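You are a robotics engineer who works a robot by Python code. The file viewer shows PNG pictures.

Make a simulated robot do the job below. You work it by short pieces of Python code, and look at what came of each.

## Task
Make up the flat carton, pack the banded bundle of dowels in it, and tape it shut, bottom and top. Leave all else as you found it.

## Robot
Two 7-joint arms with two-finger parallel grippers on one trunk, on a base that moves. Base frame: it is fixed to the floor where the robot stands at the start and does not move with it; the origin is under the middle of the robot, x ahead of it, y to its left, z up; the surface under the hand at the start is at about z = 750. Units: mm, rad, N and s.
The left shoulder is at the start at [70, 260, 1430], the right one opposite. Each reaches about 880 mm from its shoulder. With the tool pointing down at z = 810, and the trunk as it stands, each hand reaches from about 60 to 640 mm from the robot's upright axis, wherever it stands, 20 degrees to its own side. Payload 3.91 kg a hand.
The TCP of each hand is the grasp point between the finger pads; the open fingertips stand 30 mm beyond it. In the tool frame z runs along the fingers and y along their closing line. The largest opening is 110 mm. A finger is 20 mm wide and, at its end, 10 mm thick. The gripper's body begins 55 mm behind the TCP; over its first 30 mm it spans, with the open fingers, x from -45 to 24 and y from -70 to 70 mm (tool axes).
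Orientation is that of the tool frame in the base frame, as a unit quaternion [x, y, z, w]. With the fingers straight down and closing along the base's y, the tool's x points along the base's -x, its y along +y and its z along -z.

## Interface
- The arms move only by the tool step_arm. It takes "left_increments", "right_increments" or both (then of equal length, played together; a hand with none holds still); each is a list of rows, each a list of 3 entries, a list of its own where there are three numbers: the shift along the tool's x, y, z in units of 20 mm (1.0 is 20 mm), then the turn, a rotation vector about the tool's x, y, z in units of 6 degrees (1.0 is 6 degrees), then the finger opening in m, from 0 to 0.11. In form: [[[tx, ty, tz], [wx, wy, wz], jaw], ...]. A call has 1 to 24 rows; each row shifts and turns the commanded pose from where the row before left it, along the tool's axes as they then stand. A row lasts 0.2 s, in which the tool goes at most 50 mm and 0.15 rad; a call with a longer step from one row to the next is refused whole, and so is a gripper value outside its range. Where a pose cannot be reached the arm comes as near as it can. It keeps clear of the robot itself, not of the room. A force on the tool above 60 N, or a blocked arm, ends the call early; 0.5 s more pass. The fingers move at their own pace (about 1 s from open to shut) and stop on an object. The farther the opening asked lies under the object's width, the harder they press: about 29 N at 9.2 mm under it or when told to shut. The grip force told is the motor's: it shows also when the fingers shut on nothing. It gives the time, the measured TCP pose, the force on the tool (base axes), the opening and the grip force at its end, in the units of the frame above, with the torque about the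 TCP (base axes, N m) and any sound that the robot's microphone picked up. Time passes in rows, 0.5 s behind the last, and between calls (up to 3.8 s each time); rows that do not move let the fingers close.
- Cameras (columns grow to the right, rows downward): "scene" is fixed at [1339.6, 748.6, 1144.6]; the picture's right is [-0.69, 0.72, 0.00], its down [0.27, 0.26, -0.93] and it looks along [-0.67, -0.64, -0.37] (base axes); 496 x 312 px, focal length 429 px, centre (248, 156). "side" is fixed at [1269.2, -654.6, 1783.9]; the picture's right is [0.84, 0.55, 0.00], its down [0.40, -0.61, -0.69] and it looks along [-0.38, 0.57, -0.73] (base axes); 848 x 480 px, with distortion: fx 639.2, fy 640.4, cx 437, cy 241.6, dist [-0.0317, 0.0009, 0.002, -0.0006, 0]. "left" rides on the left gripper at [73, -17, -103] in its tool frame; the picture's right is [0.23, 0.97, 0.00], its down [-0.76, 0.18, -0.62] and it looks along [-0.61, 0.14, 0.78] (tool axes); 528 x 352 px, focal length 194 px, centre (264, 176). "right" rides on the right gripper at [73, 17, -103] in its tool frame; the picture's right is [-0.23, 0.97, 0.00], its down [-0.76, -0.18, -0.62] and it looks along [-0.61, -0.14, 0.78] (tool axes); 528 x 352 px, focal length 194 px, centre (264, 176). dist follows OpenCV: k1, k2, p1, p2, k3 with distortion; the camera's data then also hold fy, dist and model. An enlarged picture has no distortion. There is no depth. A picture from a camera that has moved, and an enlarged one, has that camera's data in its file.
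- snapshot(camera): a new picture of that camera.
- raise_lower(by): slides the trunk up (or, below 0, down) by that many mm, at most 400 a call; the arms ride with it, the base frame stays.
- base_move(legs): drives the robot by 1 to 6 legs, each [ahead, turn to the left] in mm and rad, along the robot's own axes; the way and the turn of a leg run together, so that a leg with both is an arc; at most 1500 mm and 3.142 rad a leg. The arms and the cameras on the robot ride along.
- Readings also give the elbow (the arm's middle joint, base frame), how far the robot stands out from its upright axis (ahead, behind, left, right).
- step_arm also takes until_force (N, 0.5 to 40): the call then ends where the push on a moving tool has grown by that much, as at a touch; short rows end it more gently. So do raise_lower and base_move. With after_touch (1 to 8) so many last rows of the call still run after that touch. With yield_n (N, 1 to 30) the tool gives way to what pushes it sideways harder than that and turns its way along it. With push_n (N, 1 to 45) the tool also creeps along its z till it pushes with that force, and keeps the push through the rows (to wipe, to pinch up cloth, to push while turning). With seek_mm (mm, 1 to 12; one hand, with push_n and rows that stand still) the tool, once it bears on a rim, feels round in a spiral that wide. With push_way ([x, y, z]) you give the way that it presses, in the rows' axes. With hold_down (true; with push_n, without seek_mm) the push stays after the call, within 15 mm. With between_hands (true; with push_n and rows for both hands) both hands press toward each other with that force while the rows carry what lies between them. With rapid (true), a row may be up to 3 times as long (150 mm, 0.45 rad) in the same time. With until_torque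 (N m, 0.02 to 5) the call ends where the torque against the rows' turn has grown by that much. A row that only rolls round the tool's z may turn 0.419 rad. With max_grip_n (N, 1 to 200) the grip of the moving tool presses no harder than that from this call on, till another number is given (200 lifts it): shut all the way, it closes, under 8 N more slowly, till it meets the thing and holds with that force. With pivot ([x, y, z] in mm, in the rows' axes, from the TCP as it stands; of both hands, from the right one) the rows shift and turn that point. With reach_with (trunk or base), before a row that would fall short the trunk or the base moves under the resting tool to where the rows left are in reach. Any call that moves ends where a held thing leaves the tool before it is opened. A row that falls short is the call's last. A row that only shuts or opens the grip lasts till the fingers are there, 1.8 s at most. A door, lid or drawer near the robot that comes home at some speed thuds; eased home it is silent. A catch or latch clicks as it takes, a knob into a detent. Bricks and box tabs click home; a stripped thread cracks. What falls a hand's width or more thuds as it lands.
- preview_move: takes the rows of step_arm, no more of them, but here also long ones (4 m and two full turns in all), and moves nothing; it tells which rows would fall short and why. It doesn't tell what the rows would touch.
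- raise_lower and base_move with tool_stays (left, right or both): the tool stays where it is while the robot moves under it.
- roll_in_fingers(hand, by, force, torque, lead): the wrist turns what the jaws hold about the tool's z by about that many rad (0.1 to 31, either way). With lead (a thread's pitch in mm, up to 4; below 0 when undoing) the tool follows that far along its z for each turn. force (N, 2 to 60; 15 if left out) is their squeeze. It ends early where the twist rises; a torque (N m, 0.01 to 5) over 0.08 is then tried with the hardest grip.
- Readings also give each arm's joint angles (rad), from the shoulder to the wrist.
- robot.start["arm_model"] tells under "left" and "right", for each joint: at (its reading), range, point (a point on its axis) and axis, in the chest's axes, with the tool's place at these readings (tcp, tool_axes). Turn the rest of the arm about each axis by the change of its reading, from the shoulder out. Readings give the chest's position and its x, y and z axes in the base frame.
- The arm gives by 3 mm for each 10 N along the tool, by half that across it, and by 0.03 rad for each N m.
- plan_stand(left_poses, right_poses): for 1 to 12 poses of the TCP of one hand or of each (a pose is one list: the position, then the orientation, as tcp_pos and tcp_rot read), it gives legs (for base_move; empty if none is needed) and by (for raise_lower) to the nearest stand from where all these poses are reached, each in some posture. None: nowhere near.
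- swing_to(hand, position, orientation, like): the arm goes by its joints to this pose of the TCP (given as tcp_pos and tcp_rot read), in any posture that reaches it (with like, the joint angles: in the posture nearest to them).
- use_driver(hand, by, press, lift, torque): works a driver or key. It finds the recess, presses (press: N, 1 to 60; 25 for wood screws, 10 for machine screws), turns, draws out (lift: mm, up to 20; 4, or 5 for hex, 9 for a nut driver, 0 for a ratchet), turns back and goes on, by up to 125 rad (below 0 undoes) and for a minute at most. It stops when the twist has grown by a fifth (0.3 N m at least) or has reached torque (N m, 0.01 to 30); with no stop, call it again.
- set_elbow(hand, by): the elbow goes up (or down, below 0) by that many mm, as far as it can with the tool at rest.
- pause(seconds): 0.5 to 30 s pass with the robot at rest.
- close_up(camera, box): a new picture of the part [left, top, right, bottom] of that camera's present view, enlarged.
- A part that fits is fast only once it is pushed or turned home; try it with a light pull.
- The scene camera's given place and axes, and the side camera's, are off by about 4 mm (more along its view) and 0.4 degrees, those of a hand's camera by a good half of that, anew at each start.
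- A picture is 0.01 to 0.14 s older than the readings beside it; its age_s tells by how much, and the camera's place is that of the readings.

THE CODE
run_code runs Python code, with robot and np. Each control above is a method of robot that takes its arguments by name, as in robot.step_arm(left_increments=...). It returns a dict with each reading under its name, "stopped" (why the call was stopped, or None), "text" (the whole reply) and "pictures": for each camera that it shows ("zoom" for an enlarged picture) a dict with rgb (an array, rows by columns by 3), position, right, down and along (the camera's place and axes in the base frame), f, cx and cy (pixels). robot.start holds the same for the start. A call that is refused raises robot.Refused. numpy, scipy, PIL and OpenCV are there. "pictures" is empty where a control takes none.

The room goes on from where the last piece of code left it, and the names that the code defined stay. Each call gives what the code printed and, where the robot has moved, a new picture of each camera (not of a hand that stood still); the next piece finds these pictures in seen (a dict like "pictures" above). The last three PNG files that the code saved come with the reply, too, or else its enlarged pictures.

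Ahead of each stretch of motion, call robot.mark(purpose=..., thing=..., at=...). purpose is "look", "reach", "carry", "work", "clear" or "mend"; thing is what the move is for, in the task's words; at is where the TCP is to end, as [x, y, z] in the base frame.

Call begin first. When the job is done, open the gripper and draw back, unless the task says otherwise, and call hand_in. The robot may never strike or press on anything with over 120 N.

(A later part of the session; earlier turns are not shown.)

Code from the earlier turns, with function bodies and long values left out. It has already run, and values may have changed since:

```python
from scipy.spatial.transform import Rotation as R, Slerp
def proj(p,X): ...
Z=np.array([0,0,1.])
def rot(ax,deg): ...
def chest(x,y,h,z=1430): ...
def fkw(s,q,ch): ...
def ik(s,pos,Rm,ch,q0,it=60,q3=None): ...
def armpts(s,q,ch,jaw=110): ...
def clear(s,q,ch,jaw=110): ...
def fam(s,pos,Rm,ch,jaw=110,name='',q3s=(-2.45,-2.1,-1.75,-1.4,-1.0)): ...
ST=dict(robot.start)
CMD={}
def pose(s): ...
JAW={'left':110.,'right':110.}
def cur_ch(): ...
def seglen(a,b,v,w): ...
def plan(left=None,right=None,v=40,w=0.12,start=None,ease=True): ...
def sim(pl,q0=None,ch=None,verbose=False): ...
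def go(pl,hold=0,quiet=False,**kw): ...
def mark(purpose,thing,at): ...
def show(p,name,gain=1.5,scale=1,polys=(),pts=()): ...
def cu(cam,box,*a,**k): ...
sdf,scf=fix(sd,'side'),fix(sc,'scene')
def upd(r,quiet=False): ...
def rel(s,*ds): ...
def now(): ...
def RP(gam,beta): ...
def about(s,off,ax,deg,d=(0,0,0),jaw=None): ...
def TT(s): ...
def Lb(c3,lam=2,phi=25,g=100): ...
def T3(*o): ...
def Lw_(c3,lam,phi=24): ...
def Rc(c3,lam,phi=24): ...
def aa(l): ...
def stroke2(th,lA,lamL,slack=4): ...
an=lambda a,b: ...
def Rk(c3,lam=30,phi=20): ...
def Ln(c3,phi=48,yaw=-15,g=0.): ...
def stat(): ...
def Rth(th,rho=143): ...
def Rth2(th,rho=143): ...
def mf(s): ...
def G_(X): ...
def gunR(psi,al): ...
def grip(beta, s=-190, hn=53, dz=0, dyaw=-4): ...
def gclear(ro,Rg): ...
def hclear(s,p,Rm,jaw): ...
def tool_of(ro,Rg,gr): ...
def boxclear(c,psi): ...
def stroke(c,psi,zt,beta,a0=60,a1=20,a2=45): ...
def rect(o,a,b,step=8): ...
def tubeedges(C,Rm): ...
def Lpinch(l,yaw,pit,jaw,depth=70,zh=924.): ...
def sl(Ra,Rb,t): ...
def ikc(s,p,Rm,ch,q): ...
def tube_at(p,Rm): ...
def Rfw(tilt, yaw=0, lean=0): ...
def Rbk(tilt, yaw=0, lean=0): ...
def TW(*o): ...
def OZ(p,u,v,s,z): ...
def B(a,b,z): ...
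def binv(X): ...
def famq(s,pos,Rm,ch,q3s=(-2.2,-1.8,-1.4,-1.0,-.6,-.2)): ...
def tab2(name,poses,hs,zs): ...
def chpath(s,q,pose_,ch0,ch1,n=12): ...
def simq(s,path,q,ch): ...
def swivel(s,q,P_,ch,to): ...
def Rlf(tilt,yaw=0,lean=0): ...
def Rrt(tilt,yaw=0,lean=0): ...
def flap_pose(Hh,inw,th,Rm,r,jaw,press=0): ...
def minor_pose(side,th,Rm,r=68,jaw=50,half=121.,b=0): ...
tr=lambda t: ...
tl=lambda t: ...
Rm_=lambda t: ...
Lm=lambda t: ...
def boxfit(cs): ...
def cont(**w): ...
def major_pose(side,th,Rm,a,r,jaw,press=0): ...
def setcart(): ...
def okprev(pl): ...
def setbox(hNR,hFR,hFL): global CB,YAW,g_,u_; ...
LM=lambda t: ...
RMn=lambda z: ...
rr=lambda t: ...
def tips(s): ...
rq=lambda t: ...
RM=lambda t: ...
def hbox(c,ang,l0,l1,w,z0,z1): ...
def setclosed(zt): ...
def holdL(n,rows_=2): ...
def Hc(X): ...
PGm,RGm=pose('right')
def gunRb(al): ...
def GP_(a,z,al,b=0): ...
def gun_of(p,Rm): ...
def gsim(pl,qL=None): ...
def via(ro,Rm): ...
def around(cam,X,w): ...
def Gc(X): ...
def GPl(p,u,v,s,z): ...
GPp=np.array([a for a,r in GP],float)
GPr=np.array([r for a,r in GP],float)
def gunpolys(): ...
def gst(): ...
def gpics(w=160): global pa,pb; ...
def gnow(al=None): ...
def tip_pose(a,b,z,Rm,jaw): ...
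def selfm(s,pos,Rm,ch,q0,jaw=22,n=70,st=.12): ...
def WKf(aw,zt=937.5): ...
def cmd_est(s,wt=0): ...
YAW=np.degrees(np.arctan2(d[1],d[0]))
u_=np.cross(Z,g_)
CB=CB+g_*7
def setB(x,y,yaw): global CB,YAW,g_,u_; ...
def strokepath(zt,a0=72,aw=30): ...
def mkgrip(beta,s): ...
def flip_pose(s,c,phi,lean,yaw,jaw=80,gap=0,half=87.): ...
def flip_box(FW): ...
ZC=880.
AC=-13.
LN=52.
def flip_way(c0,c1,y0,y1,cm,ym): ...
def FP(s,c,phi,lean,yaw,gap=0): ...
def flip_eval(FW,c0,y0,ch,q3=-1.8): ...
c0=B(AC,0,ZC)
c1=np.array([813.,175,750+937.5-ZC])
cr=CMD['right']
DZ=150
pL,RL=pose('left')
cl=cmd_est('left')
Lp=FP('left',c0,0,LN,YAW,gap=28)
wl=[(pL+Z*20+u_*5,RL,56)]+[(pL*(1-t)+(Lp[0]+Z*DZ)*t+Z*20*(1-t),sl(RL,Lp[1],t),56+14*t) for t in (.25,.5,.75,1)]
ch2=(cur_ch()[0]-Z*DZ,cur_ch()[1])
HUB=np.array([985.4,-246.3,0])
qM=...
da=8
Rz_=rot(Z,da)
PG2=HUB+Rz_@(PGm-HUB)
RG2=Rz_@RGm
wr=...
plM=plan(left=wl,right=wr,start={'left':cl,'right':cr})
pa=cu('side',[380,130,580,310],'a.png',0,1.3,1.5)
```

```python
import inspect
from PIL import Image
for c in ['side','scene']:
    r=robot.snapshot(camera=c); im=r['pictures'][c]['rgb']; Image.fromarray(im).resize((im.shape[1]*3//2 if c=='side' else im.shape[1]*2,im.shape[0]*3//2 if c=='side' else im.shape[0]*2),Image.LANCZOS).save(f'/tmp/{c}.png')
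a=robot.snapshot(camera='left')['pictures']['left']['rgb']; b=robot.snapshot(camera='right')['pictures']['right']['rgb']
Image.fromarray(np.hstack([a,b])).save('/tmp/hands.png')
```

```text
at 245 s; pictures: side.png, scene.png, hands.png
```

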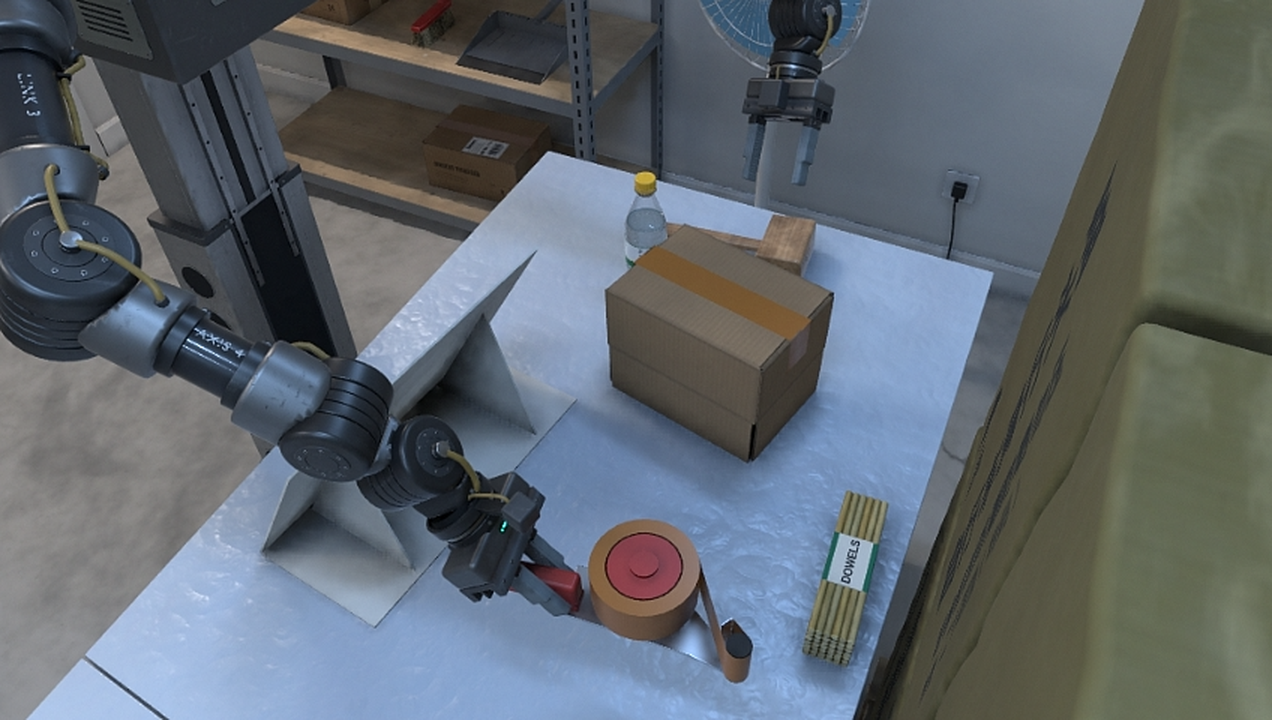

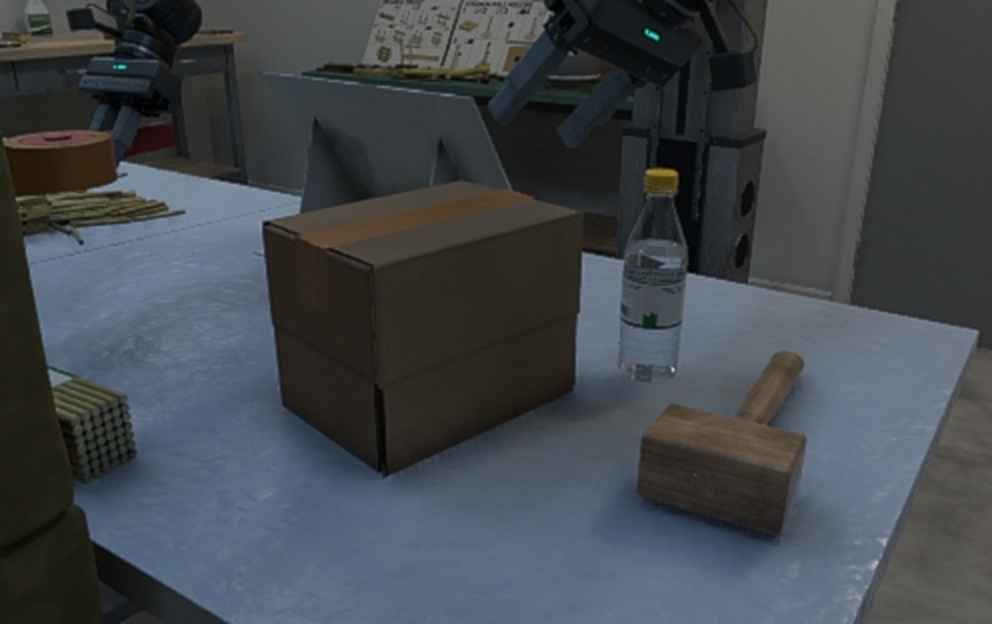

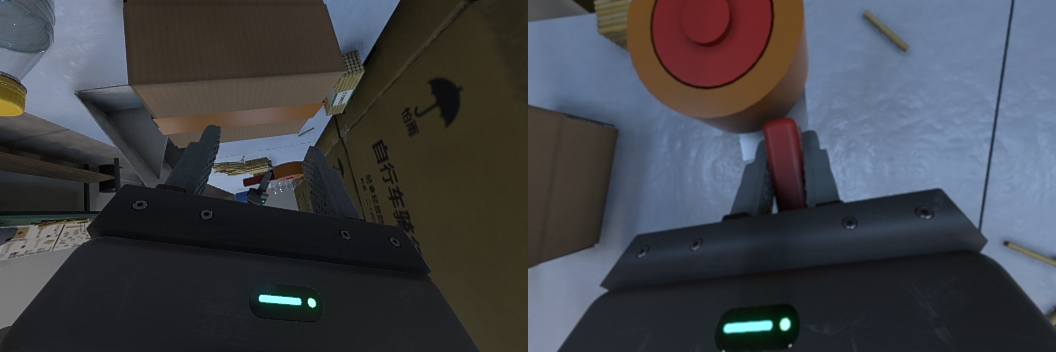

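```python
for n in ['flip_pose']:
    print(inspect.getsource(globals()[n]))
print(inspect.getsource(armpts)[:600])
print('old',CB,YAW,c0,c1)
setbox(OZ(pa,328,254,1.5,935.5),OZ(pa,748,470,1.5,935.5),OZ(pa,941,267,1.5,935.5))
bx=lambda z0,z1:[[B(-122,-87,z),B(122,-87,z),B(122,87,z),B(-122,87,z)] for z in (z0,z1)]
pa=cu('side',around('side',B(0,0,850),330),'a.png',0,1.3,1.5); show(pa,'a.png',1.3,1.5,polys=bx(750,935.5))
pb=cu('scene',around('scene',B(0,0,850),270),'b.png',0,1.9,2.5); show(pb,'b.png',1.9,2.5,polys=bx(750,935.5))
print(ST['left_joint angles'],ST['right_joint angles'],cur_ch()[0]); print(PG2,PGm,pose('right')[0]); now()
```

```text
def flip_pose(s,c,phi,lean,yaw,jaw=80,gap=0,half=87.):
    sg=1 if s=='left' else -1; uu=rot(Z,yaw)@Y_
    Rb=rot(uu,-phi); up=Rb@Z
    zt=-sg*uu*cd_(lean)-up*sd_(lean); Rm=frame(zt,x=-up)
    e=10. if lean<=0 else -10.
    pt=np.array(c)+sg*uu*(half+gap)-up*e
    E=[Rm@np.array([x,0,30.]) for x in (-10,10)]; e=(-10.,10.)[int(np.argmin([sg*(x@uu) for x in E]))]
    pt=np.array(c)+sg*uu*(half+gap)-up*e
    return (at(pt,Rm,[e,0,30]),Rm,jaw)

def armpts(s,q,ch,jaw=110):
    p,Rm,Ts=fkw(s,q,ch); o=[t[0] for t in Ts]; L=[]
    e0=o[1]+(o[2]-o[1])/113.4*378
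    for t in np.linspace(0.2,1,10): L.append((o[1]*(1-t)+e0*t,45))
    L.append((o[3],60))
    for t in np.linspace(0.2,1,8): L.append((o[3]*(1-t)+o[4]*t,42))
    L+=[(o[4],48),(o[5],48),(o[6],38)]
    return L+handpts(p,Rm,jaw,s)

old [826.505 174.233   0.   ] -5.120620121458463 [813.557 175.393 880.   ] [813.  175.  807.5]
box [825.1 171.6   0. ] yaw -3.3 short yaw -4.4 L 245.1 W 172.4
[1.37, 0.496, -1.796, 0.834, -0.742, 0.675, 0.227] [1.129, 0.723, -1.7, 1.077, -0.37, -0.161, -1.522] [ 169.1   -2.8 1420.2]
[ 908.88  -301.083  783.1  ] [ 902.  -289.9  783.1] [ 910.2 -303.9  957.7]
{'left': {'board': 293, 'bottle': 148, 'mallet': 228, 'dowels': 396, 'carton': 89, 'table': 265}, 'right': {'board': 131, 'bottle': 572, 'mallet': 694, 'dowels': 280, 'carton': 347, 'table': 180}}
at 245 s; pictures: a.png, b.png
```

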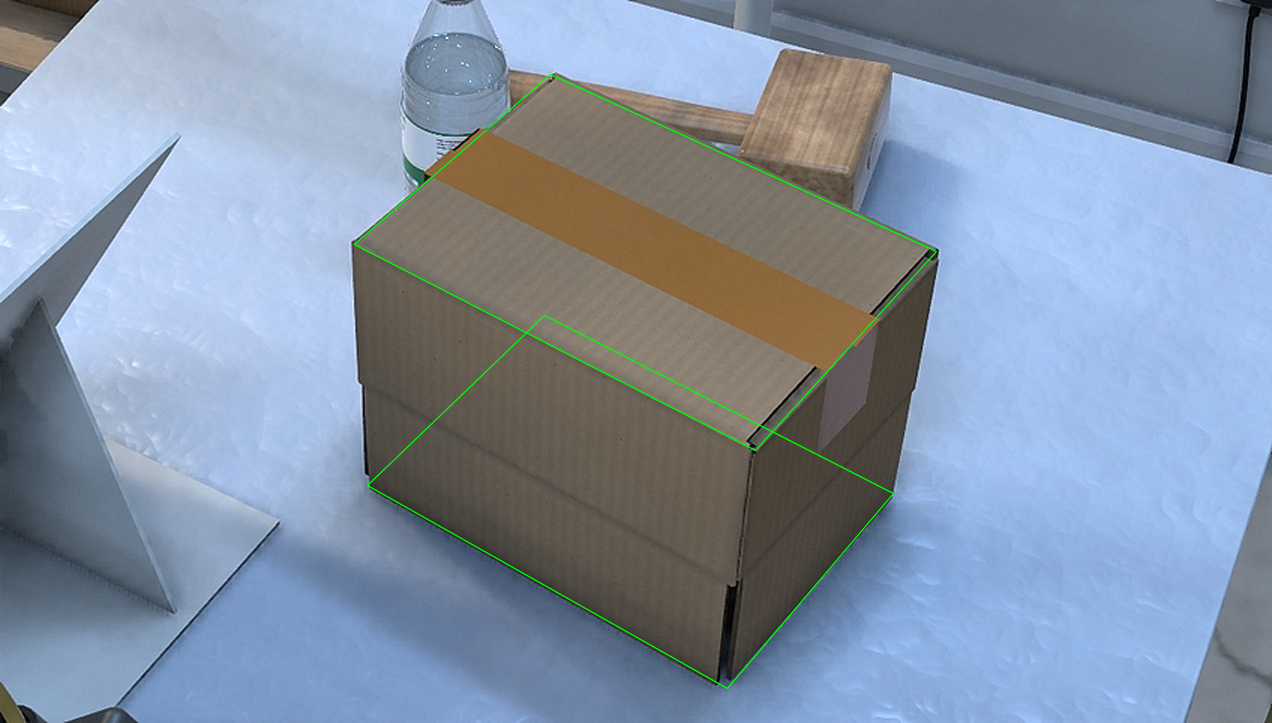

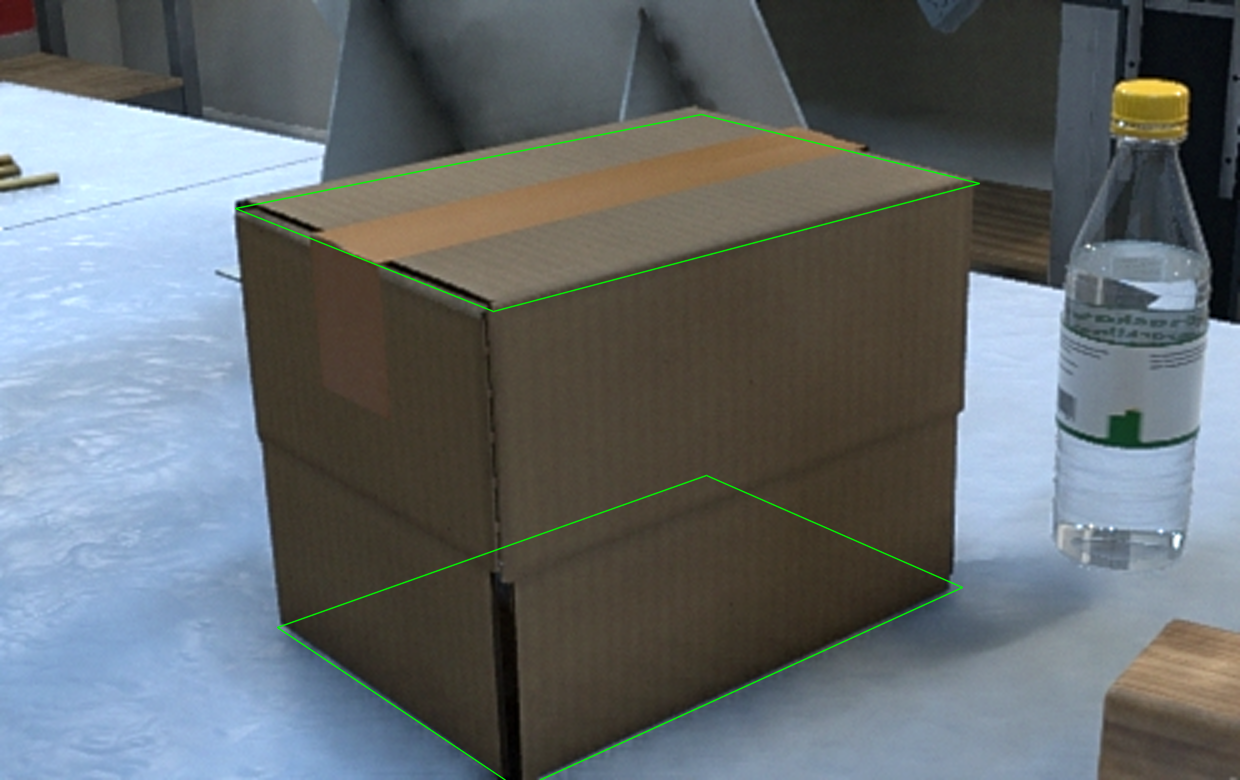

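```python
setB(825.3,171.3,-3.9); setclosed(937)
qR=np.array(ST['right_joint angles']); chp=cur_ch()[0]
def elbowz(s,q,ch): return fkw(s,q,ch)[2][3][0][2]
print(ST['right_elbow'] if 'right_elbow' in ST else [k for k in ST])
for d in [(0,0),(20,0),(20,-20),(0,-30),(30,-10),(35,0),(20,-40)]:
    P=PG2+np.array([d[0],d[1],0.]); out=[]
    for h,z,q3 in [(7.1,1270,None),(7.1,1270,-2.0),(7.1,1270,-2.2),(7.1,1300,None),(7.1,1300,-2.2),(7.1,1330,None),(7.1,1330,-2.2),(20,1300,-2.2),(20,1340,-2.2)]:
        ch=chest(169,-3,h,z); q,e=ik('right',P,RG2,ch,qR,q3=q3)
        out.append('%3d(%.2f e%d)'%(clear('right',q,ch,22)['board'],q[3],e))
    print(d,' '.join(out))
```

```text
[571.8, -445.1, 1285.3]
(0, 0)   6(0.99 e0)  16(1.01 e0)  23(1.01 e0)   6(0.87 e0)  23(0.88 e0)   8(0.70 e0)  19(0.72 e0)  42(1.16 e0)  41(0.98 e0)
(20, 0)  11(0.85 e0)  21(0.87 e0)  27(0.88 e0)  14(0.70 e0)  25(0.73 e0)  14(0.46 e0)  17(0.50 e0)  51(1.05 e0)  49(0.86 e0)
(20, -20)  13(0.83 e0)  20(0.85 e0)  25(0.85 e0)  12(0.67 e0)  22(0.70 e0)  12(0.39 e0)  13(0.44 e0)  49(1.02 e0)  46(0.83 e0)
(0, -30)  14(0.96 e0)  21(0.97 e0)  24(0.98 e0)  10(0.82 e0)  20(0.84 e0)   7(0.65 e0)  15(0.66 e0)  42(1.11 e0)  38(0.94 e0)
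(30, -10)  12(0.76 e0)  22(0.78 e0)  28(0.79 e0)  15(0.57 e0)  24(0.61 e0)   1(0.18 e0)   2(0.18 e0)  53(0.98 e0)  49(0.77 e0)
(35, 0)  13(0.73 e0)  23(0.75 e0)  29(0.76 e0)  16(0.53 e0)  24(0.57 e0)  -4(0.10 e4)  -2(0.10 e4)  56(0.97 e0)  52(0.75 e0)
(20, -40)  16(0.79 e0)  22(0.81 e0)  25(0.82 e0)  12(0.62 e0)  19(0.65 e0)   9(0.26 e0)   6(0.34 e0)  49(0.99 e0)  43(0.78 e0)
at 245 s; pictures: none, as the robot has not moved
```

```python
qL=np.array(ST['left_joint angles'])
print(clear('left',qL,chest(169,-3,7.1,1270),70))
PG3=PG2+np.array([18,0,0.])
mark('carry','tape gun',PG3)
r=robot.set_elbow(hand='right',by=40); upd(r)
qR=np.array(ST['right_joint angles']); c_=cur_ch(); print(qR,c_[0]); print(clear('right',qR,(c_[0]-Z*150,c_[1]),22))
```

```text
{'board': 319, 'bottle': 109, 'mallet': 106, 'dowels': 328, 'carton': 32, 'table': 115}
l [ 818.1  318.  1056. ] F [0.1 0.2 0.6] T [ 0.   -0.01  0.  ] gap 68.9 0.0 q [ 1.37  0.5  -1.8   0.84 -0.74  0.68  0.23]
r [ 909.8 -301.2  956.7] F [ 0.   0.1 -4.5] T [-0.19  0.23  0.01] gap 21.8 29.6 q [ 1.32  0.66 -2.17  1.1  -0.18 -0.1  -1.22]
[ 1.319  0.665 -2.169  1.096 -0.175 -0.096 -1.222] [ 170.2   -2.5 1420.6]
{'board': 40, 'bottle': 558, 'mallet': 665, 'dowels': 247, 'carton': 335, 'table': 30}
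at 246 s; pictures: scene, side
```

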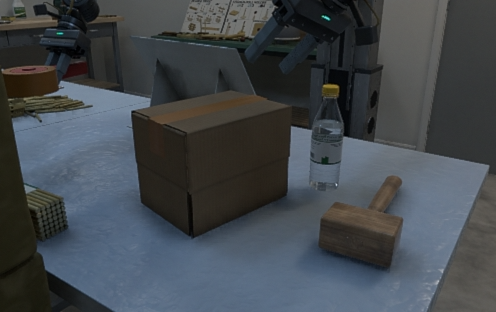

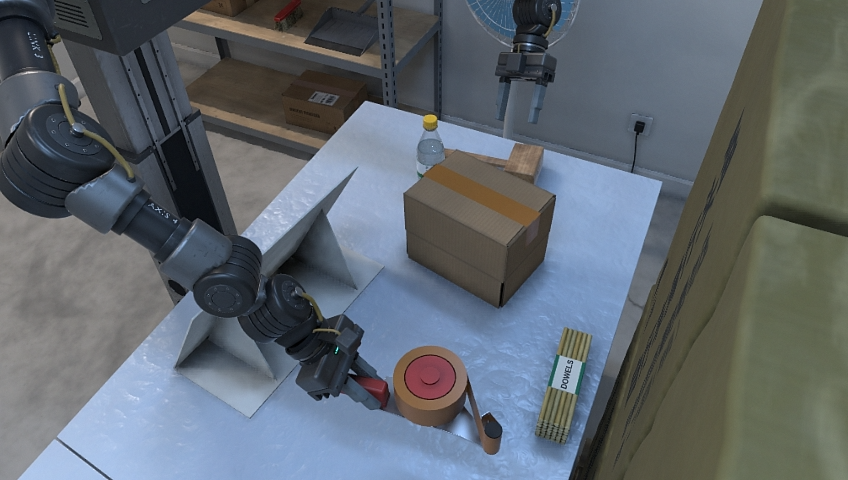

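```python
r=robot.raise_lower(by=-150); upd(r); now(); print(cur_ch()[0])
ro,Rg=gun_of(*pose('right')); P=ro+GPp@Rg.T; print('gun low',(P[:,2]-GPr).min(),ro, np.degrees(Rg[2]))
pl=plan(right=[(PG3+Z*6,RG2,0)],v=14); sim(pl); gsim(pl)
pa=cu('side',around('side',[900,-290,830],420),'a.png',0,1.3,1.5)
```

```text
l [819.  317.4 905.6] F [-0.1 -0.2  0.5] T [0.01 0.01 0.  ] gap 68.9 0.0 q [ 1.37  0.5  -1.81  0.83 -0.73  0.68  0.24]
r [ 908.8 -302.5  808.2] F [-0.1 -0.2 -5.1] T [-0.2   0.29  0.  ] gap 21.8 29.2 q [ 1.33  0.66 -2.2   1.1  -0.16 -0.09 -1.2 ]
{'left': {'board': 322, 'bottle': 111, 'mallet': 105, 'dowels': 329, 'carton': 35, 'table': 116}, 'right': {'board': 40, 'bottle': 557, 'mallet': 664, 'dowels': 247, 'carton': 335, 'table': 30}}
[ 169.5   -1.7 1269.7]
gun low 776.8106186471254 [1105.    -268.254  805.249] [ 0.111 -0.117 57.296]
sim right 3 rows err 0 margin 0.37 {'board': 31, 'bottle': 559, 'mallet': 665, 'dowels': 237, 'carton': 333, 'table': 11} end [ 1.27  0.59 -2.19  0.92 -0.14 -0.01 -1.2 ]
   arm-arm 508
   gun {'board': 143, 'bottle': 565, 'mallet': 633, 'dowels': 113, 'carton': 273, 'table': 8, 'L': 505}
Traceback (most recent call last):
  File "code161", line 5, in <module>
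    pa=cu('side',around('side',[900,-290,830],420),'a.png',0,1.3,1.5)
  File "code31", line 43, in cu
    def cu(cam,box,*a,**k): return fix(_cu(cam,box,*a,**k),cam)
                                       ~~~^^^^^^^^^^^^^^^^
  File "code2", line 5, in cu
    r=robot.close_up(camera=cam,box=box)
Refused: 537 is not a number from 0 to 480
at 249 s; pictures: scene, right, left, side
```

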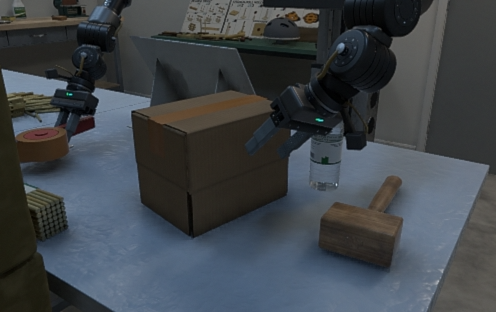

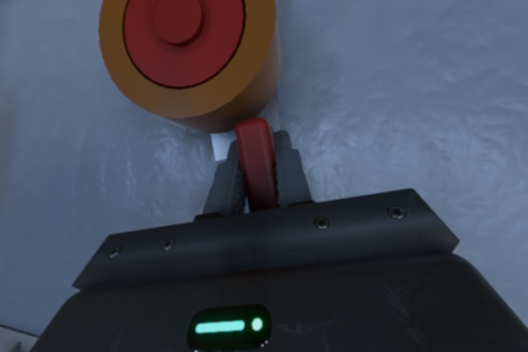

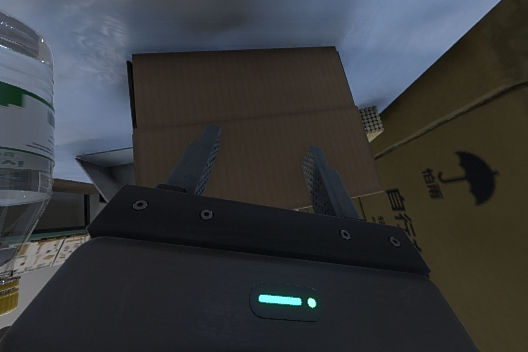

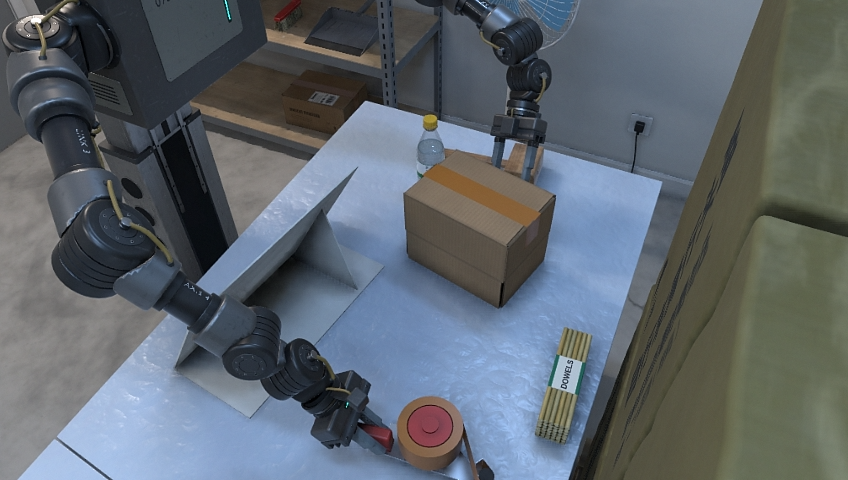

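```python
def around(cam,X,w):
    p={'side':sdf,'scene':scf}[cam]; W,H={'side':(848,480),'scene':(496,312)}[cam]; u,v=proj(p,np.array(X,float)); h=w*H/W
    u=np.clip(u,w/2,W-w/2); v=np.clip(v,h/2,H-h/2)
    return [int(u-w/2),int(v-h/2),int(u+w/2),int(v+h/2)]
pl=plan(right=[(PG3+Z*8,RG2,0),(PG3-Z*4,RG2,0)],v=5,ease=False)
r=go(pl,until_force=3.5); now()
```

```text
l [818.7 317.9 905.1] F [-0.4  0.   0.5] T [-0.01 -0.01  0.02] gap 68.9 0.1 q [ 1.37  0.49 -1.81  0.83 -0.73  0.68  0.24]
r [ 927.3 -300.2  782.7] F [-0.4  0.4 -3.6] T [-0.18  0.27 -0.01] gap 21.8 28.5 q [ 1.24  0.58 -2.13  0.89 -0.16  0.   -1.24]
  | stopped in row 8 (right hand): the force on the tool changed by as much as was asked; the commanded pose now lies on the row's line, as far along as the tool got
STOPPED stopped in row 8 (right hand): the force on the tool changed by as much as was asked; the commanded pose now lies on the row's line, as far along as the tool got
{'left': {'board': 320, 'bottle': 109, 'mallet': 105, 'dowels': 327, 'carton': 32, 'table': 115}, 'right': {'board': 25, 'bottle': 564, 'mallet': 665, 'dowels': 233, 'carton': 334, 'table': 5}}
at 251 s; pictures: scene, right, side
```

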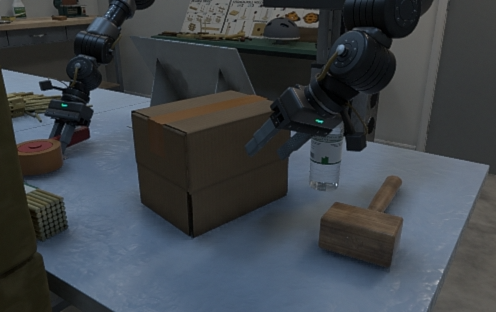

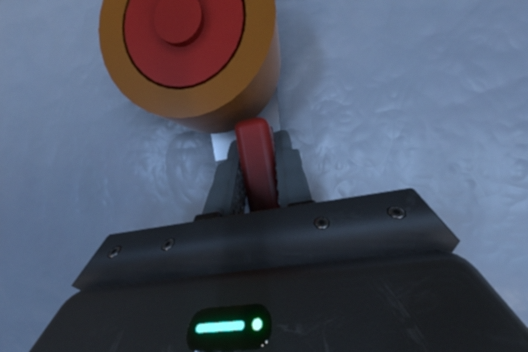

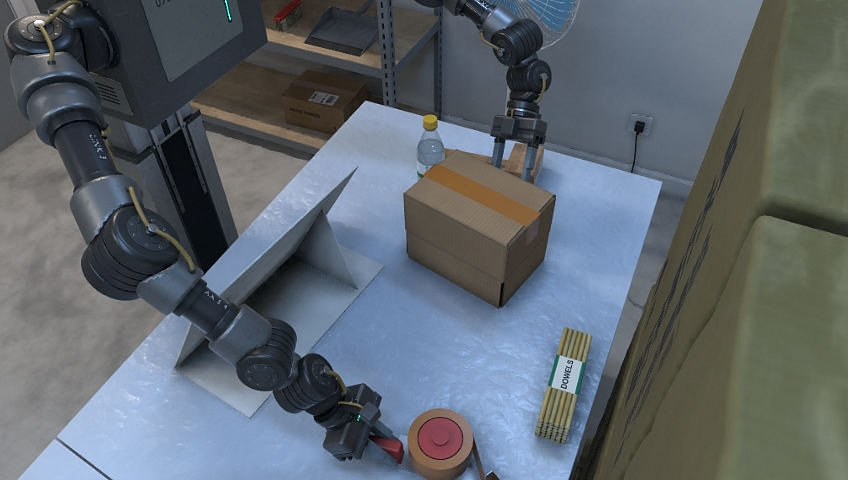

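```python
PGd,RGd=pose('right'); ro_d,Rg_d=gun_of(PGd,RGd); print(ro_d,np.degrees(np.arctan2(Rg_d[1,0],Rg_d[0,0])))
GUNP=ro_d+GPp@Rg_d.T
c0=B(AC,0,ZC); c1=np.array([813,175,807.5])
FW=flip_way(c0,c1,YAW,-5,(750,150,1110),2)
flip_eval(FW,c0,YAW,cur_ch()); flip_eval(FW,c0,YAW,cur_ch(),q3=-2.2); print(flip_box(FW))
Rpre=FP('right',c0,0,LN,YAW,gap=28); print(Rpre[0]); print(np.degrees(np.linalg.norm(R.from_matrix(RGd.T@Rpre[1]).as_rotvec())))
fam('right',Rpre[0],Rpre[1],cur_ch(),70)
W=[(PGd+[0,0,70],RGd,60),(np.array([900,-200,960.]),sl(RGd,Rpre[1],.4),70),(np.array([850,-60,970.]),sl(RGd,Rpre[1],.85),70),Rpre]
pl=plan(right=W,start={'right':(PGd,RGd,60)}); sim(pl,verbose=True)
```

```text
[1123.499 -265.996  779.242] 19.531860378666757
   left e0 0 err 0 margin 0.35 q4min 0.87 q6 0.5..1.4 step 0.25 {'board': 228, 'bottle': 83, 'mallet': 73, 'table': 55} at 8 / 32 [ 1.4  0.5 -1.8  1.  -0.6  0.5  0.4] [ 1.4  0.4 -2.2  0.9 -0.2  0.7 -2.5]
   right e0 0 err 0 margin 0.35 q4min 1.34 q6 -0.3..0.8 step 0.15 {'board': 39, 'bottle': 213, 'mallet': 313, 'table': 55} at 31 / 32 [ 1.3  0.3 -1.8  1.4 -0.5 -0.2  1. ] [ 1.4  0.2 -2.2  1.3 -0.1 -0.2 -1.9]
   left e0 0 err 0 margin 0.35 q4min 0.87 q6 0.5..1.4 step 0.47 {'board': 228, 'bottle': 83, 'mallet': 73, 'table': 55} at 8 / 32 [ 1.5  0.5 -2.2  1.1 -0.2  0.6  0.7] [ 1.4  0.4 -2.2  0.9 -0.2  0.7 -2.5]
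   right e0 0 err 0 margin 0.35 q4min 1.34 q6 -0.3..0.8 step 0.15 {'board': 39, 'bottle': 213, 'mallet': 313, 'table': 55} at 31 / 32 [ 1.5  0.3 -2.2  1.5 -0.2 -0.2  1.3] [ 1.4  0.2 -2.2  1.3 -0.1 -0.2 -1.9]
{'table': 12, 'board': 40, 'bottle': 32}
[793.338  31.801 905.826]
117.82137272224983
--  right [793.  32. 906.]
    [ 1.65  0.23 -2.45  1.53 -0.02 -0.14  1.37] m0.12 {'board': 55, 'bottle': 240, 'mallet': 351, 'dowels': 252, 'carton': 31, 'table': 115}
    [ 1.5   0.36 -2.1   1.52 -0.28 -0.17  1.16] m0.47 {'board': 55, 'bottle': 240, 'mallet': 351, 'dowels': 252, 'carton': 31, 'table': 115}
    [ 1.32  0.42 -1.75  1.5  -0.52 -0.22  0.97] m0.82 {'board': 55, 'bottle': 240, 'mallet': 351, 'dowels': 252, 'carton': 31, 'table': 115}
    [ 1.13  0.42 -1.4   1.48 -0.73 -0.31  0.79] m0.74 {'board': 51, 'bottle': 240, 'mallet': 351, 'dowels': 252, 'carton': 31, 'table': 115}
    [ 0.93  0.36 -1.    1.44 -0.95 -0.46  0.58] m0.52 {'board': 16, 'bottle': 240, 'mallet': 351, 'dowels': 252, 'carton': 31, 'table': 115}
    [ 927. -300.  807.] [ 1.3   0.62 -2.14  0.99 -0.2  -0.04 -1.24] 0 {'board': 44, 'bottle': 562, 'mallet': 665, 'dowels': 226, 'carton': 332, 'table': 29}
    [ 927. -300.  847.] [ 1.39  0.67 -2.14  1.11 -0.26 -0.08 -1.22] 0 {'board': 72, 'bottle': 563, 'mallet': 669, 'dowels': 227, 'carton': 332, 'table': 68}
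    [ 927. -298.  871.] [ 1.44  0.7  -2.11  1.16 -0.35 -0.07 -1.14] 0 {'board': 93, 'bottle': 563, 'mallet': 672, 'dowels': 228, 'carton': 329, 'table': 90}
    [ 925. -289.  893.] [ 1.48  0.71 -2.06  1.2  -0.44 -0.06 -1.03] 0 {'board': 114, 'bottle': 560, 'mallet': 669, 'dowels': 229, 'carton': 320, 'table': 109}
    [ 921. -276.  913.] [ 1.51  0.71 -2.02  1.23 -0.52 -0.05 -0.9 ] 0 {'board': 132, 'bottle': 552, 'mallet': 659, 'dowels': 230, 'carton': 306, 'table': 126}
    [ 917. -258.  930.] [ 1.53  0.7  -1.98  1.26 -0.6  -0.04 -0.77] 0 {'board': 148, 'bottle': 543, 'mallet': 643, 'dowels': 233, 'carton': 288, 'table': 141}
    [ 912. -240.  944.] [ 1.55  0.69 -1.93  1.28 -0.66 -0.04 -0.64] 0 {'board': 156, 'bottle': 532, 'mallet': 627, 'dowels': 236, 'carton': 268, 'table': 152}
    [ 907. -221.  954.] [ 1.55  0.67 -1.89  1.3  -0.72 -0.03 -0.51] 0 {'board': 161, 'bottle': 519, 'mallet': 611, 'dowels': 240, 'carton': 249, 'table': 160}
    [ 901. -203.  959.] [ 1.55  0.66 -1.85  1.31 -0.76 -0.02 -0.39] 0 {'board': 164, 'bottle': 506, 'mallet': 596, 'dowels': 243, 'carton': 232, 'table': 164}
    [ 896. -187.  962.] [ 1.54  0.64 -1.81  1.31 -0.78 -0.01 -0.27] 0 {'board': 164, 'bottle': 493, 'mallet': 583, 'dowels': 244, 'carton': 218, 'table': 165}
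    [ 890. -172.  964.] [ 1.52  0.63 -1.77  1.32 -0.8  -0.01 -0.16] 0 {'board': 164, 'bottle': 481, 'mallet': 570, 'dowels': 246, 'carton': 205, 'table': 166}
    [ 885. -156.  966.] [ 1.5   0.62 -1.73  1.33 -0.82 -0.   -0.04] 0 {'board': 163, 'bottle': 468, 'mallet': 558, 'dowels': 247, 'carton': 192, 'table': 168}
    [ 879. -139.  967.] [ 1.48  0.61 -1.69  1.34 -0.83 -0.01  0.08] 0 {'board': 160, 'bottle': 456, 'mallet': 544, 'dowels': 248, 'carton': 179, 'table': 169}
    [ 872. -122.  968.] [ 1.46  0.6  -1.65  1.36 -0.83 -0.01  0.19] 0 {'board': 152, 'bottle': 440, 'mallet': 530, 'dowels': 249, 'carton': 164, 'table': 170}
    [ 866. -103.  969.] [ 1.44  0.59 -1.61  1.37 -0.84 -0.03  0.32] 0 {'board': 144, 'bottle': 416, 'mallet': 515, 'dowels': 250, 'carton': 149, 'table': 171}
    [858. -83. 970.] [ 1.41  0.57 -1.58  1.39 -0.83 -0.05  0.44] 0 {'board': 135, 'bottle': 390, 'mallet': 496, 'dowels': 251, 'carton': 133, 'table': 173}
    [850. -60. 970.] [ 1.38  0.55 -1.54  1.42 -0.83 -0.08  0.56] 0 {'board': 126, 'bottle': 362, 'mallet': 469, 'dowels': 252, 'carton': 115, 'table': 174}
    [837. -35. 961.] [ 1.34  0.52 -1.51  1.44 -0.8  -0.13  0.67] 0 {'board': 113, 'bottle': 329, 'mallet': 437, 'dowels': 251, 'carton': 91, 'table': 166}
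    [819.  -6. 939.] [ 1.27  0.49 -1.5   1.47 -0.75 -0.2   0.75] 0 {'board': 93, 'bottle': 289, 'mallet': 399, 'dowels': 249, 'carton': 63, 'table': 146}
    [802.  19. 917.] [ 1.21  0.45 -1.49  1.48 -0.7  -0.26  0.81] 0 {'board': 67, 'bottle': 256, 'mallet': 367, 'dowels': 249, 'carton': 42, 'table': 125}
    [793.  32. 906.] [ 1.18  0.43 -1.49  1.48 -0.68 -0.29  0.83] 0 {'board': 55, 'bottle': 240, 'mallet': 351, 'dowels': 252, 'carton': 31, 'table': 115}
sim right 21 rows err 0 margin 0.43 {'board': 44, 'bottle': 240, 'mallet': 351, 'dowels': 226, 'carton': 31, 'table': 29} end [ 1.18  0.43 -1.49  1.48 -0.68 -0.29  0.83]
   arm-arm 234
at 251 s; pictures: none, as the robot has not moved
```

```python
mark('clear','tape gun',PGd+Z*70)
r=robot.step_arm(right_increments=[[[0,0,0],[0,0,0],.055]]); upd(r,True); JAW['right']=55
Rpre=FP('right',c0,0,LN,YAW,gap=10); Lpre=FP('left',c0,0,LN,YAW,gap=10)
mark('reach','carton',Rpre[0])
Lc=(*pose('left'),70)
W=[(PGd+[0,0,70],RGd,62),(np.array([900,-200,950.]),sl(RGd,Rpre[1],.42),70),(np.array([835,-40,945.]),sl(RGd,Rpre[1],.9),70),Rpre]
pl=plan(right=W,left=[Lc,Lc,Lc,Lpre],w=.135); sim(pl)
r=go(pl); now()
pa=cu('side',around('side',B(0,0,880),360),'a.png',0,1.3,1.5)
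```

```text
| left_mean force: [0.12, 0.21, -0.24] / right_mean force: [-0.45, -0.1, -1.16]
sim left 20 rows err 0 margin 0.74 {'board': 298, 'bottle': 93, 'mallet': 104, 'dowels': 319, 'carton': 13, 'table': 115} end [ 1.35  0.53 -1.74  0.97 -0.72  0.55  0.29]
sim right 20 rows err 0 margin 0.43 {'board': 44, 'bottle': 225, 'mallet': 333, 'dowels': 226, 'carton': 13, 'table': 30} end [ 1.17  0.38 -1.48  1.44 -0.68 -0.3   0.83]
   arm-arm 197
l [810.1 295.  907.3] F [0.5 0.1 0.3] T [ 0.03  0.   -0.01] gap 68.9 0.1 q [ 1.35  0.53 -1.74  0.98 -0.72  0.55  0.29]
r [793.   48.8 907.5] F [ 0.4  0.5 -0.3] T [ 0.02  0.01 -0.01] gap 70.9 0.0 q [ 1.17  0.39 -1.47  1.45 -0.69 -0.3   0.83]
   err l [-1.2 -0.9  1.5] 0.3 deg
   err r [-1.6 -1.   1.7] 0.1 deg
{'left': {'board': 298, 'bottle': 94, 'mallet': 108, 'dowels': 320, 'carton': 13, 'table': 117}, 'right': {'board': 56, 'bottle': 224, 'mallet': 333, 'dowels': 250, 'carton': 13, 'table': 116}}
at 257 s; pictures: scene, right, left, side, a.png
```

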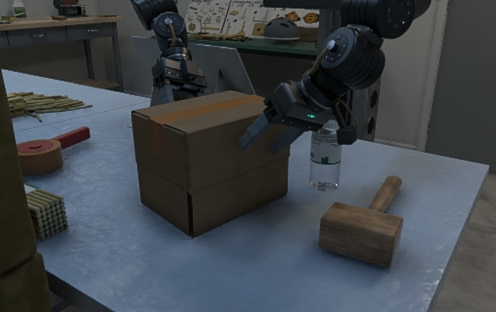

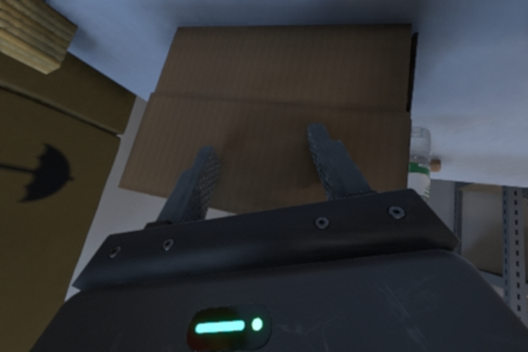

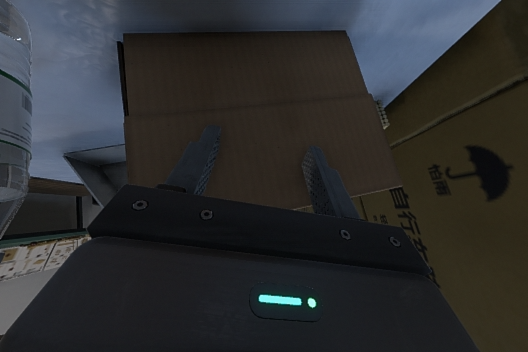

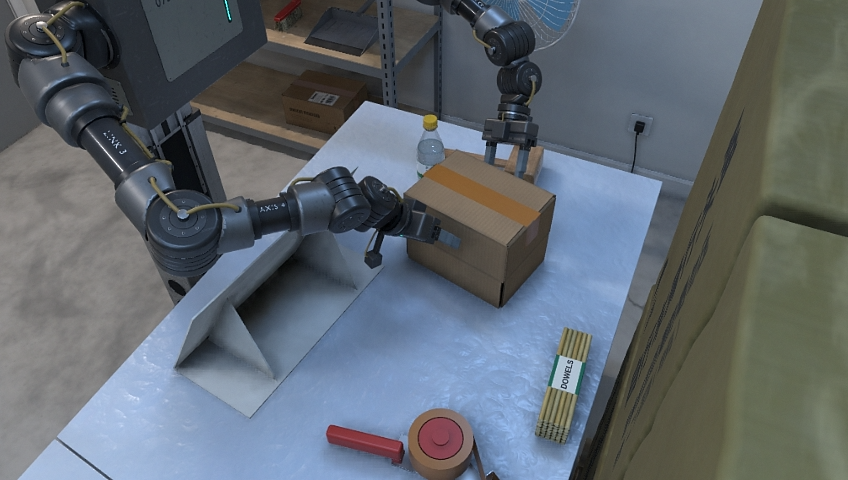

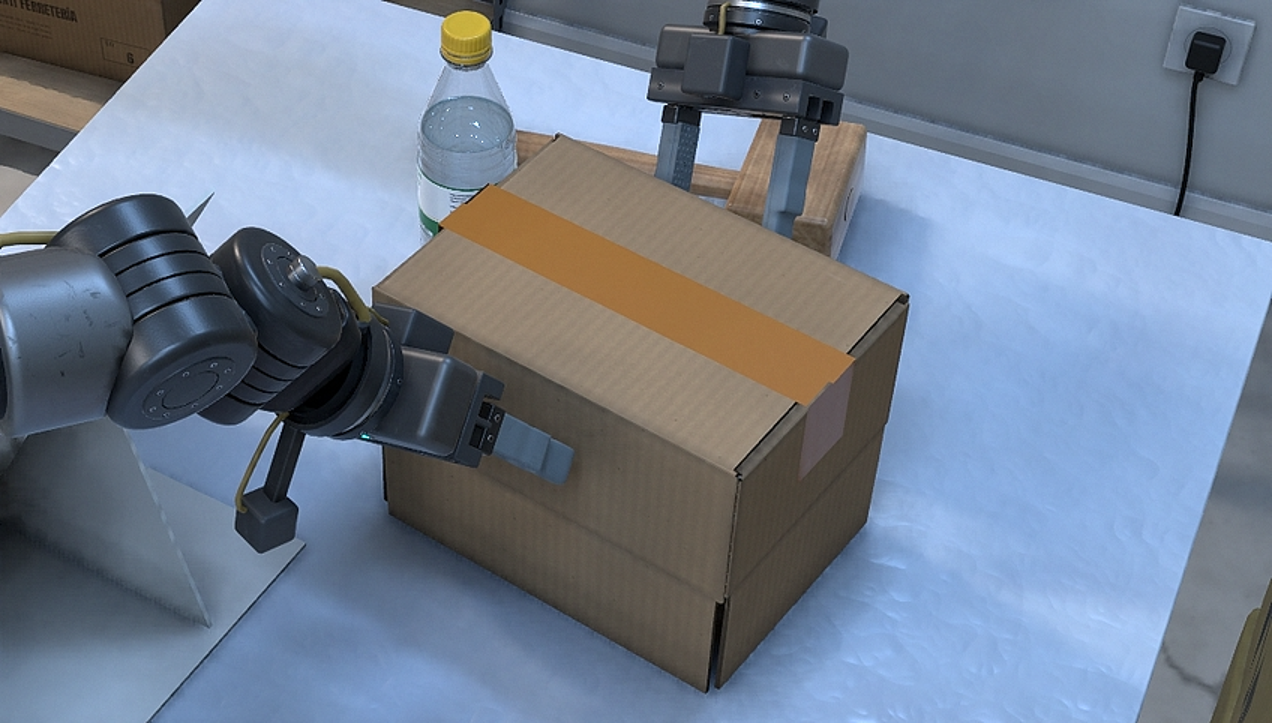

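```python
mark('reach','carton',FP('right',c0,0,LN,YAW,gap=0)[0])
pl=plan(left=[FP('left',c0,0,LN,YAW,gap=1.5)],right=[FP('right',c0,0,LN,YAW,gap=1.5)],start={s:CMD[s] for s in ('left','right')},v=5,ease=False)
r=go(pl)
still=[[[0,0,0],[0,0,0],.07]]*4
r=robot.step_arm(left_increments=still,right_increments=still,push_n=8,between_hands=True); upd(r)
print(tips('left'),tips('right'))
```

```text
l [810.3 288.1 905.2] F [-0.9  0.7 -0.6] T [-0.01 -0.01  0.01] gap 68.9 0.1 q [ 1.35  0.53 -1.73  0.99 -0.72  0.53  0.3 ]
r [794.6  57.  906. ] F [ 0.7 -0.2 -0.8] T [-0.04  0.01  0.  ] gap 70.9 0.0 q [ 1.17  0.37 -1.46  1.43 -0.69 -0.3   0.83]
   err l [-0.5  0.7 -0.6] 0.3 deg
   err r [-0.5 -1.2  0.2] 0.1 deg
l [810.  287.6 905.3] F [ 0.7  8.8 -0.4] T [0.14 0.02 0.07] gap 68.9 0.0 q [ 1.35  0.53 -1.72  1.   -0.72  0.52  0.3 ]
r [795.4  58.3 905.9] F [-0.7 -9.2  1.1] T [-0.13 -0.03 -0.02] gap 70.9 0.0 q [ 1.17  0.36 -1.47  1.42 -0.7  -0.31  0.83]
  | left_mean force: [0.28, 6.5, -0.21] / right_mean force: [-0.14, -6.69, 0.11]
[[-45.4, 104.5, 865.5], [-54.8, 104.5, 862.1]] [[-45.1, -104.4, 865.6], [-54.5, -104.4, 862.2]]
at 258 s; pictures: scene, right, left, side
```

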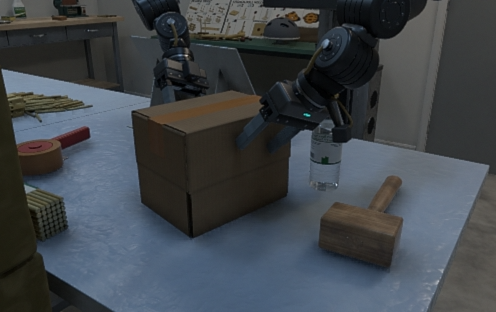

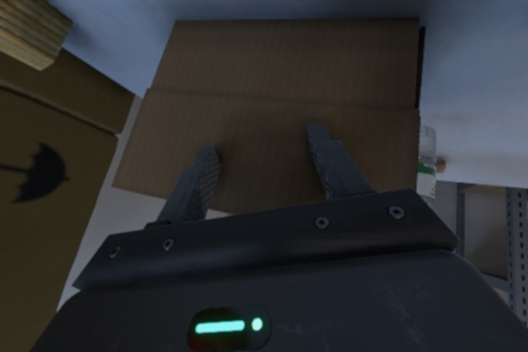

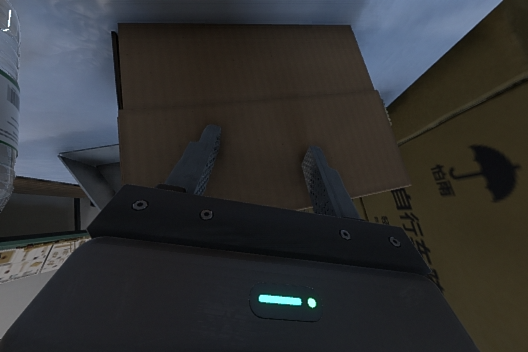

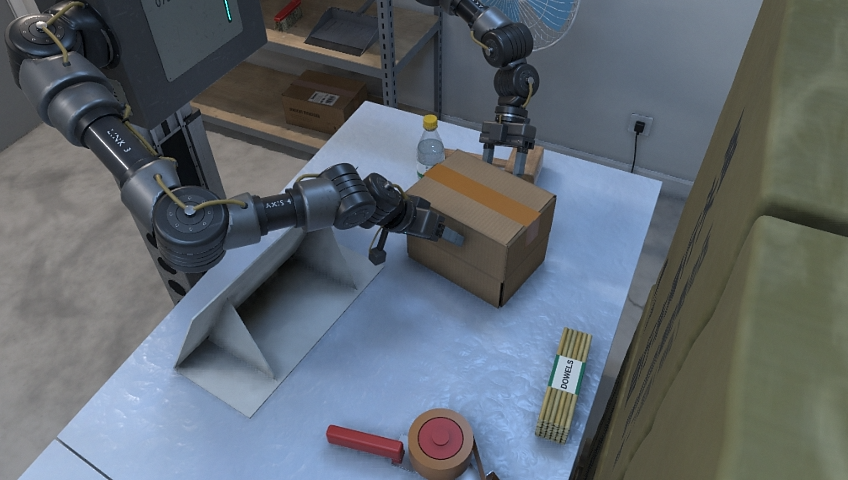

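```python
from scipy.interpolate import PchipInterpolator
def flip_path(FW,c0,y0,v=32,w=.115):
    K=np.array([np.r_[c0,0,LN,y0]]+[np.r_[c,ph,ln,y] for c,ph,ln,y in FW])
    PP=lambda s,k:FP(s,k[:3],k[3],k[4],k[5])
    L=[max(seglen(PP(s,a),PP(s,b),v,w) for s in ('left','right')) for a,b in zip(K[:-1],K[1:])]
    f=PchipInterpolator(np.r_[0,np.cumsum(L)],K); t=np.linspace(0,sum(L),400); KK=f(t)
    d=np.r_[0,np.cumsum([max(seglen(PP(s,a),PP(s,b),v,w) for s in ('left','right')) for a,b in zip(KK[:-1],KK[1:])])]
    return f,t,d,PP
f_,t_,d_,PP=flip_path(FW,c0,YAW); print(d_[-1],t_[-1])
N=int(np.ceil(t_[-1]))+2; sp=np.ones(N); sp[0]=.35; sp[1]=.7; sp[-1]=.4; sp[-2]=.75
KK=f_(np.r_[0,np.cumsum(sp)]/sp.sum()*t_[-1])
FPL={s:[PP(s,k) for k in KK] for s in ('left','right')}
print(N,max(seglen((*a[:2],0),(*b[:2],0),49,.147) for s in FPL for a,b in zip(FPL[s][:-1],FPL[s][1:])))
print(flip_box([(k[:3],k[3],k[4],k[5]) for k in KK[1:]]))
print(KK.round(0)[:,[0,1,2,3,4,5]])
sim(FPL)
```

```text
36.77164190574252 36.29872804001367
39 0.8863917239964187
{'table': 11, 'board': 32, 'bottle': 32}
[[ 812.  172.  880.    0.   52.   -4.]
 [ 812.  172.  891.    0.   52.   -4.]
 [ 812.  172.  913.    0.   52.   -4.]
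 [ 808.  171.  948.    3.   49.   -3.]
 [ 801.  168.  982.    8.   45.   -3.]
 [ 795.  166. 1007.   14.   41.   -2.]
 [ 789.  164. 1029.   18.   37.   -1.]
 [ 783.  162. 1048.   23.   34.   -0.]
 [ 777.  159. 1065.   28.   30.    1.]
 [ 771.  158. 1079.   33.   27.    2.]
 [ 767.  156. 1088.   38.   23.    2.]
 [ 763.  155. 1094.   44.   20.    2.]
 [ 760.  153. 1098.   49.   16.    2.]
 [ 757.  152. 1102.   54.   12.    2.]
 [ 754.  151. 1106.   60.    9.    2.]
 [ 752.  151. 1108.   65.    5.    2.]
 [ 750.  150. 1110.   71.    2.    2.]
 [ 750.  150. 1110.   77.   -1.    2.]
 [ 750.  150. 1110.   82.   -4.    2.]
 [ 750.  150. 1110.   88.   -6.    2.]
 [ 750.  150. 1110.   94.   -9.    2.]
 [ 750.  150. 1110.  100.  -12.    2.]
 [ 750.  150. 1110.  106.  -14.    2.]
 [ 750.  150. 1110.  112.  -17.    2.]
 [ 751.  150. 1108.  118.  -20.    2.]
 [ 752.  151. 1103.  124.  -22.    2.]
 [ 754.  152. 1097.  130.  -25.    2.]
 [ 757.  153. 1090.  135.  -27.    2.]
 [ 760.  154. 1081.  141.  -30.    2.]
 [ 765.  155. 1071.  147.  -33.    2.]
 [ 776.  157. 1055.  153.  -36.    1.]
 [ 792.  158. 1032.  159.  -39.   -0.]
 [ 807.  159. 1007.  165.  -42.   -2.]
 [ 816.  161.  980.  170.  -45.   -3.]
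 [ 818.  164.  952.  173.  -47.   -4.]
 [ 820.  167.  919.  176.  -50.   -4.]
 [ 821.  171.  886.  178.  -52.   -5.]
 [ 820.  173.  855.  179.  -52.   -5.]
 [ 816.  174.  832.  180.  -52.   -5.]
 [ 813.  175.  820.  180.  -52.   -5.]]
sim left 39 rows err 0 margin 0.35 {'board': 227, 'bottle': 83, 'mallet': 73, 'dowels': 300, 'carton': 0, 'table': 55} end [ 1.36  0.42 -2.22  0.87 -0.17  0.7  -2.51]
sim right 39 rows err 0 margin 0.35 {'board': 39, 'bottle': 213, 'mallet': 313, 'dowels': 236, 'carton': -1, 'table': 55} end [ 1.41  0.22 -2.22  1.34 -0.15 -0.16 -1.94]
   arm-arm 173
at 258 s; pictures: none, as the robot has not moved
```

```python
ok=okprev(FPL)
if ok:
    mark('carry','carton',FPL['right'][-1][0])
    r=go({s:FPL[s][:7] for s in FPL},push_n=8,between_hands=True); now()
```

```text
preview: every row is in reach
l [ 777.4  273.3 1043.8] F [-0.8 -0.3 -0.4] T [-0.01  0.   -0.02] gap 68.9 0.0 q [ 1.33  0.82 -1.46  1.48 -0.57  0.45  0.31]
r [ 774.2   53.7 1046. ] F [-0.4  0.  -0.4] T [-0.01  0.03  0.  ] gap 70.9 0.1 q [ 1.19  0.56 -1.33  1.8  -0.53 -0.34  0.62]
   err l [-1.  -7.7 -0.8] 0.2 deg
   err r [-0.   6.6  1.4] 0.1 deg
{'left': {'board': 235, 'bottle': 94, 'mallet': 206, 'dowels': 398, 'carton': 61, 'table': 248}, 'right': {'board': 60, 'bottle': 232, 'mallet': 377, 'dowels': 351, 'carton': 64, 'table': 248}}
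at 260 s; pictures: scene, right, left, side
```

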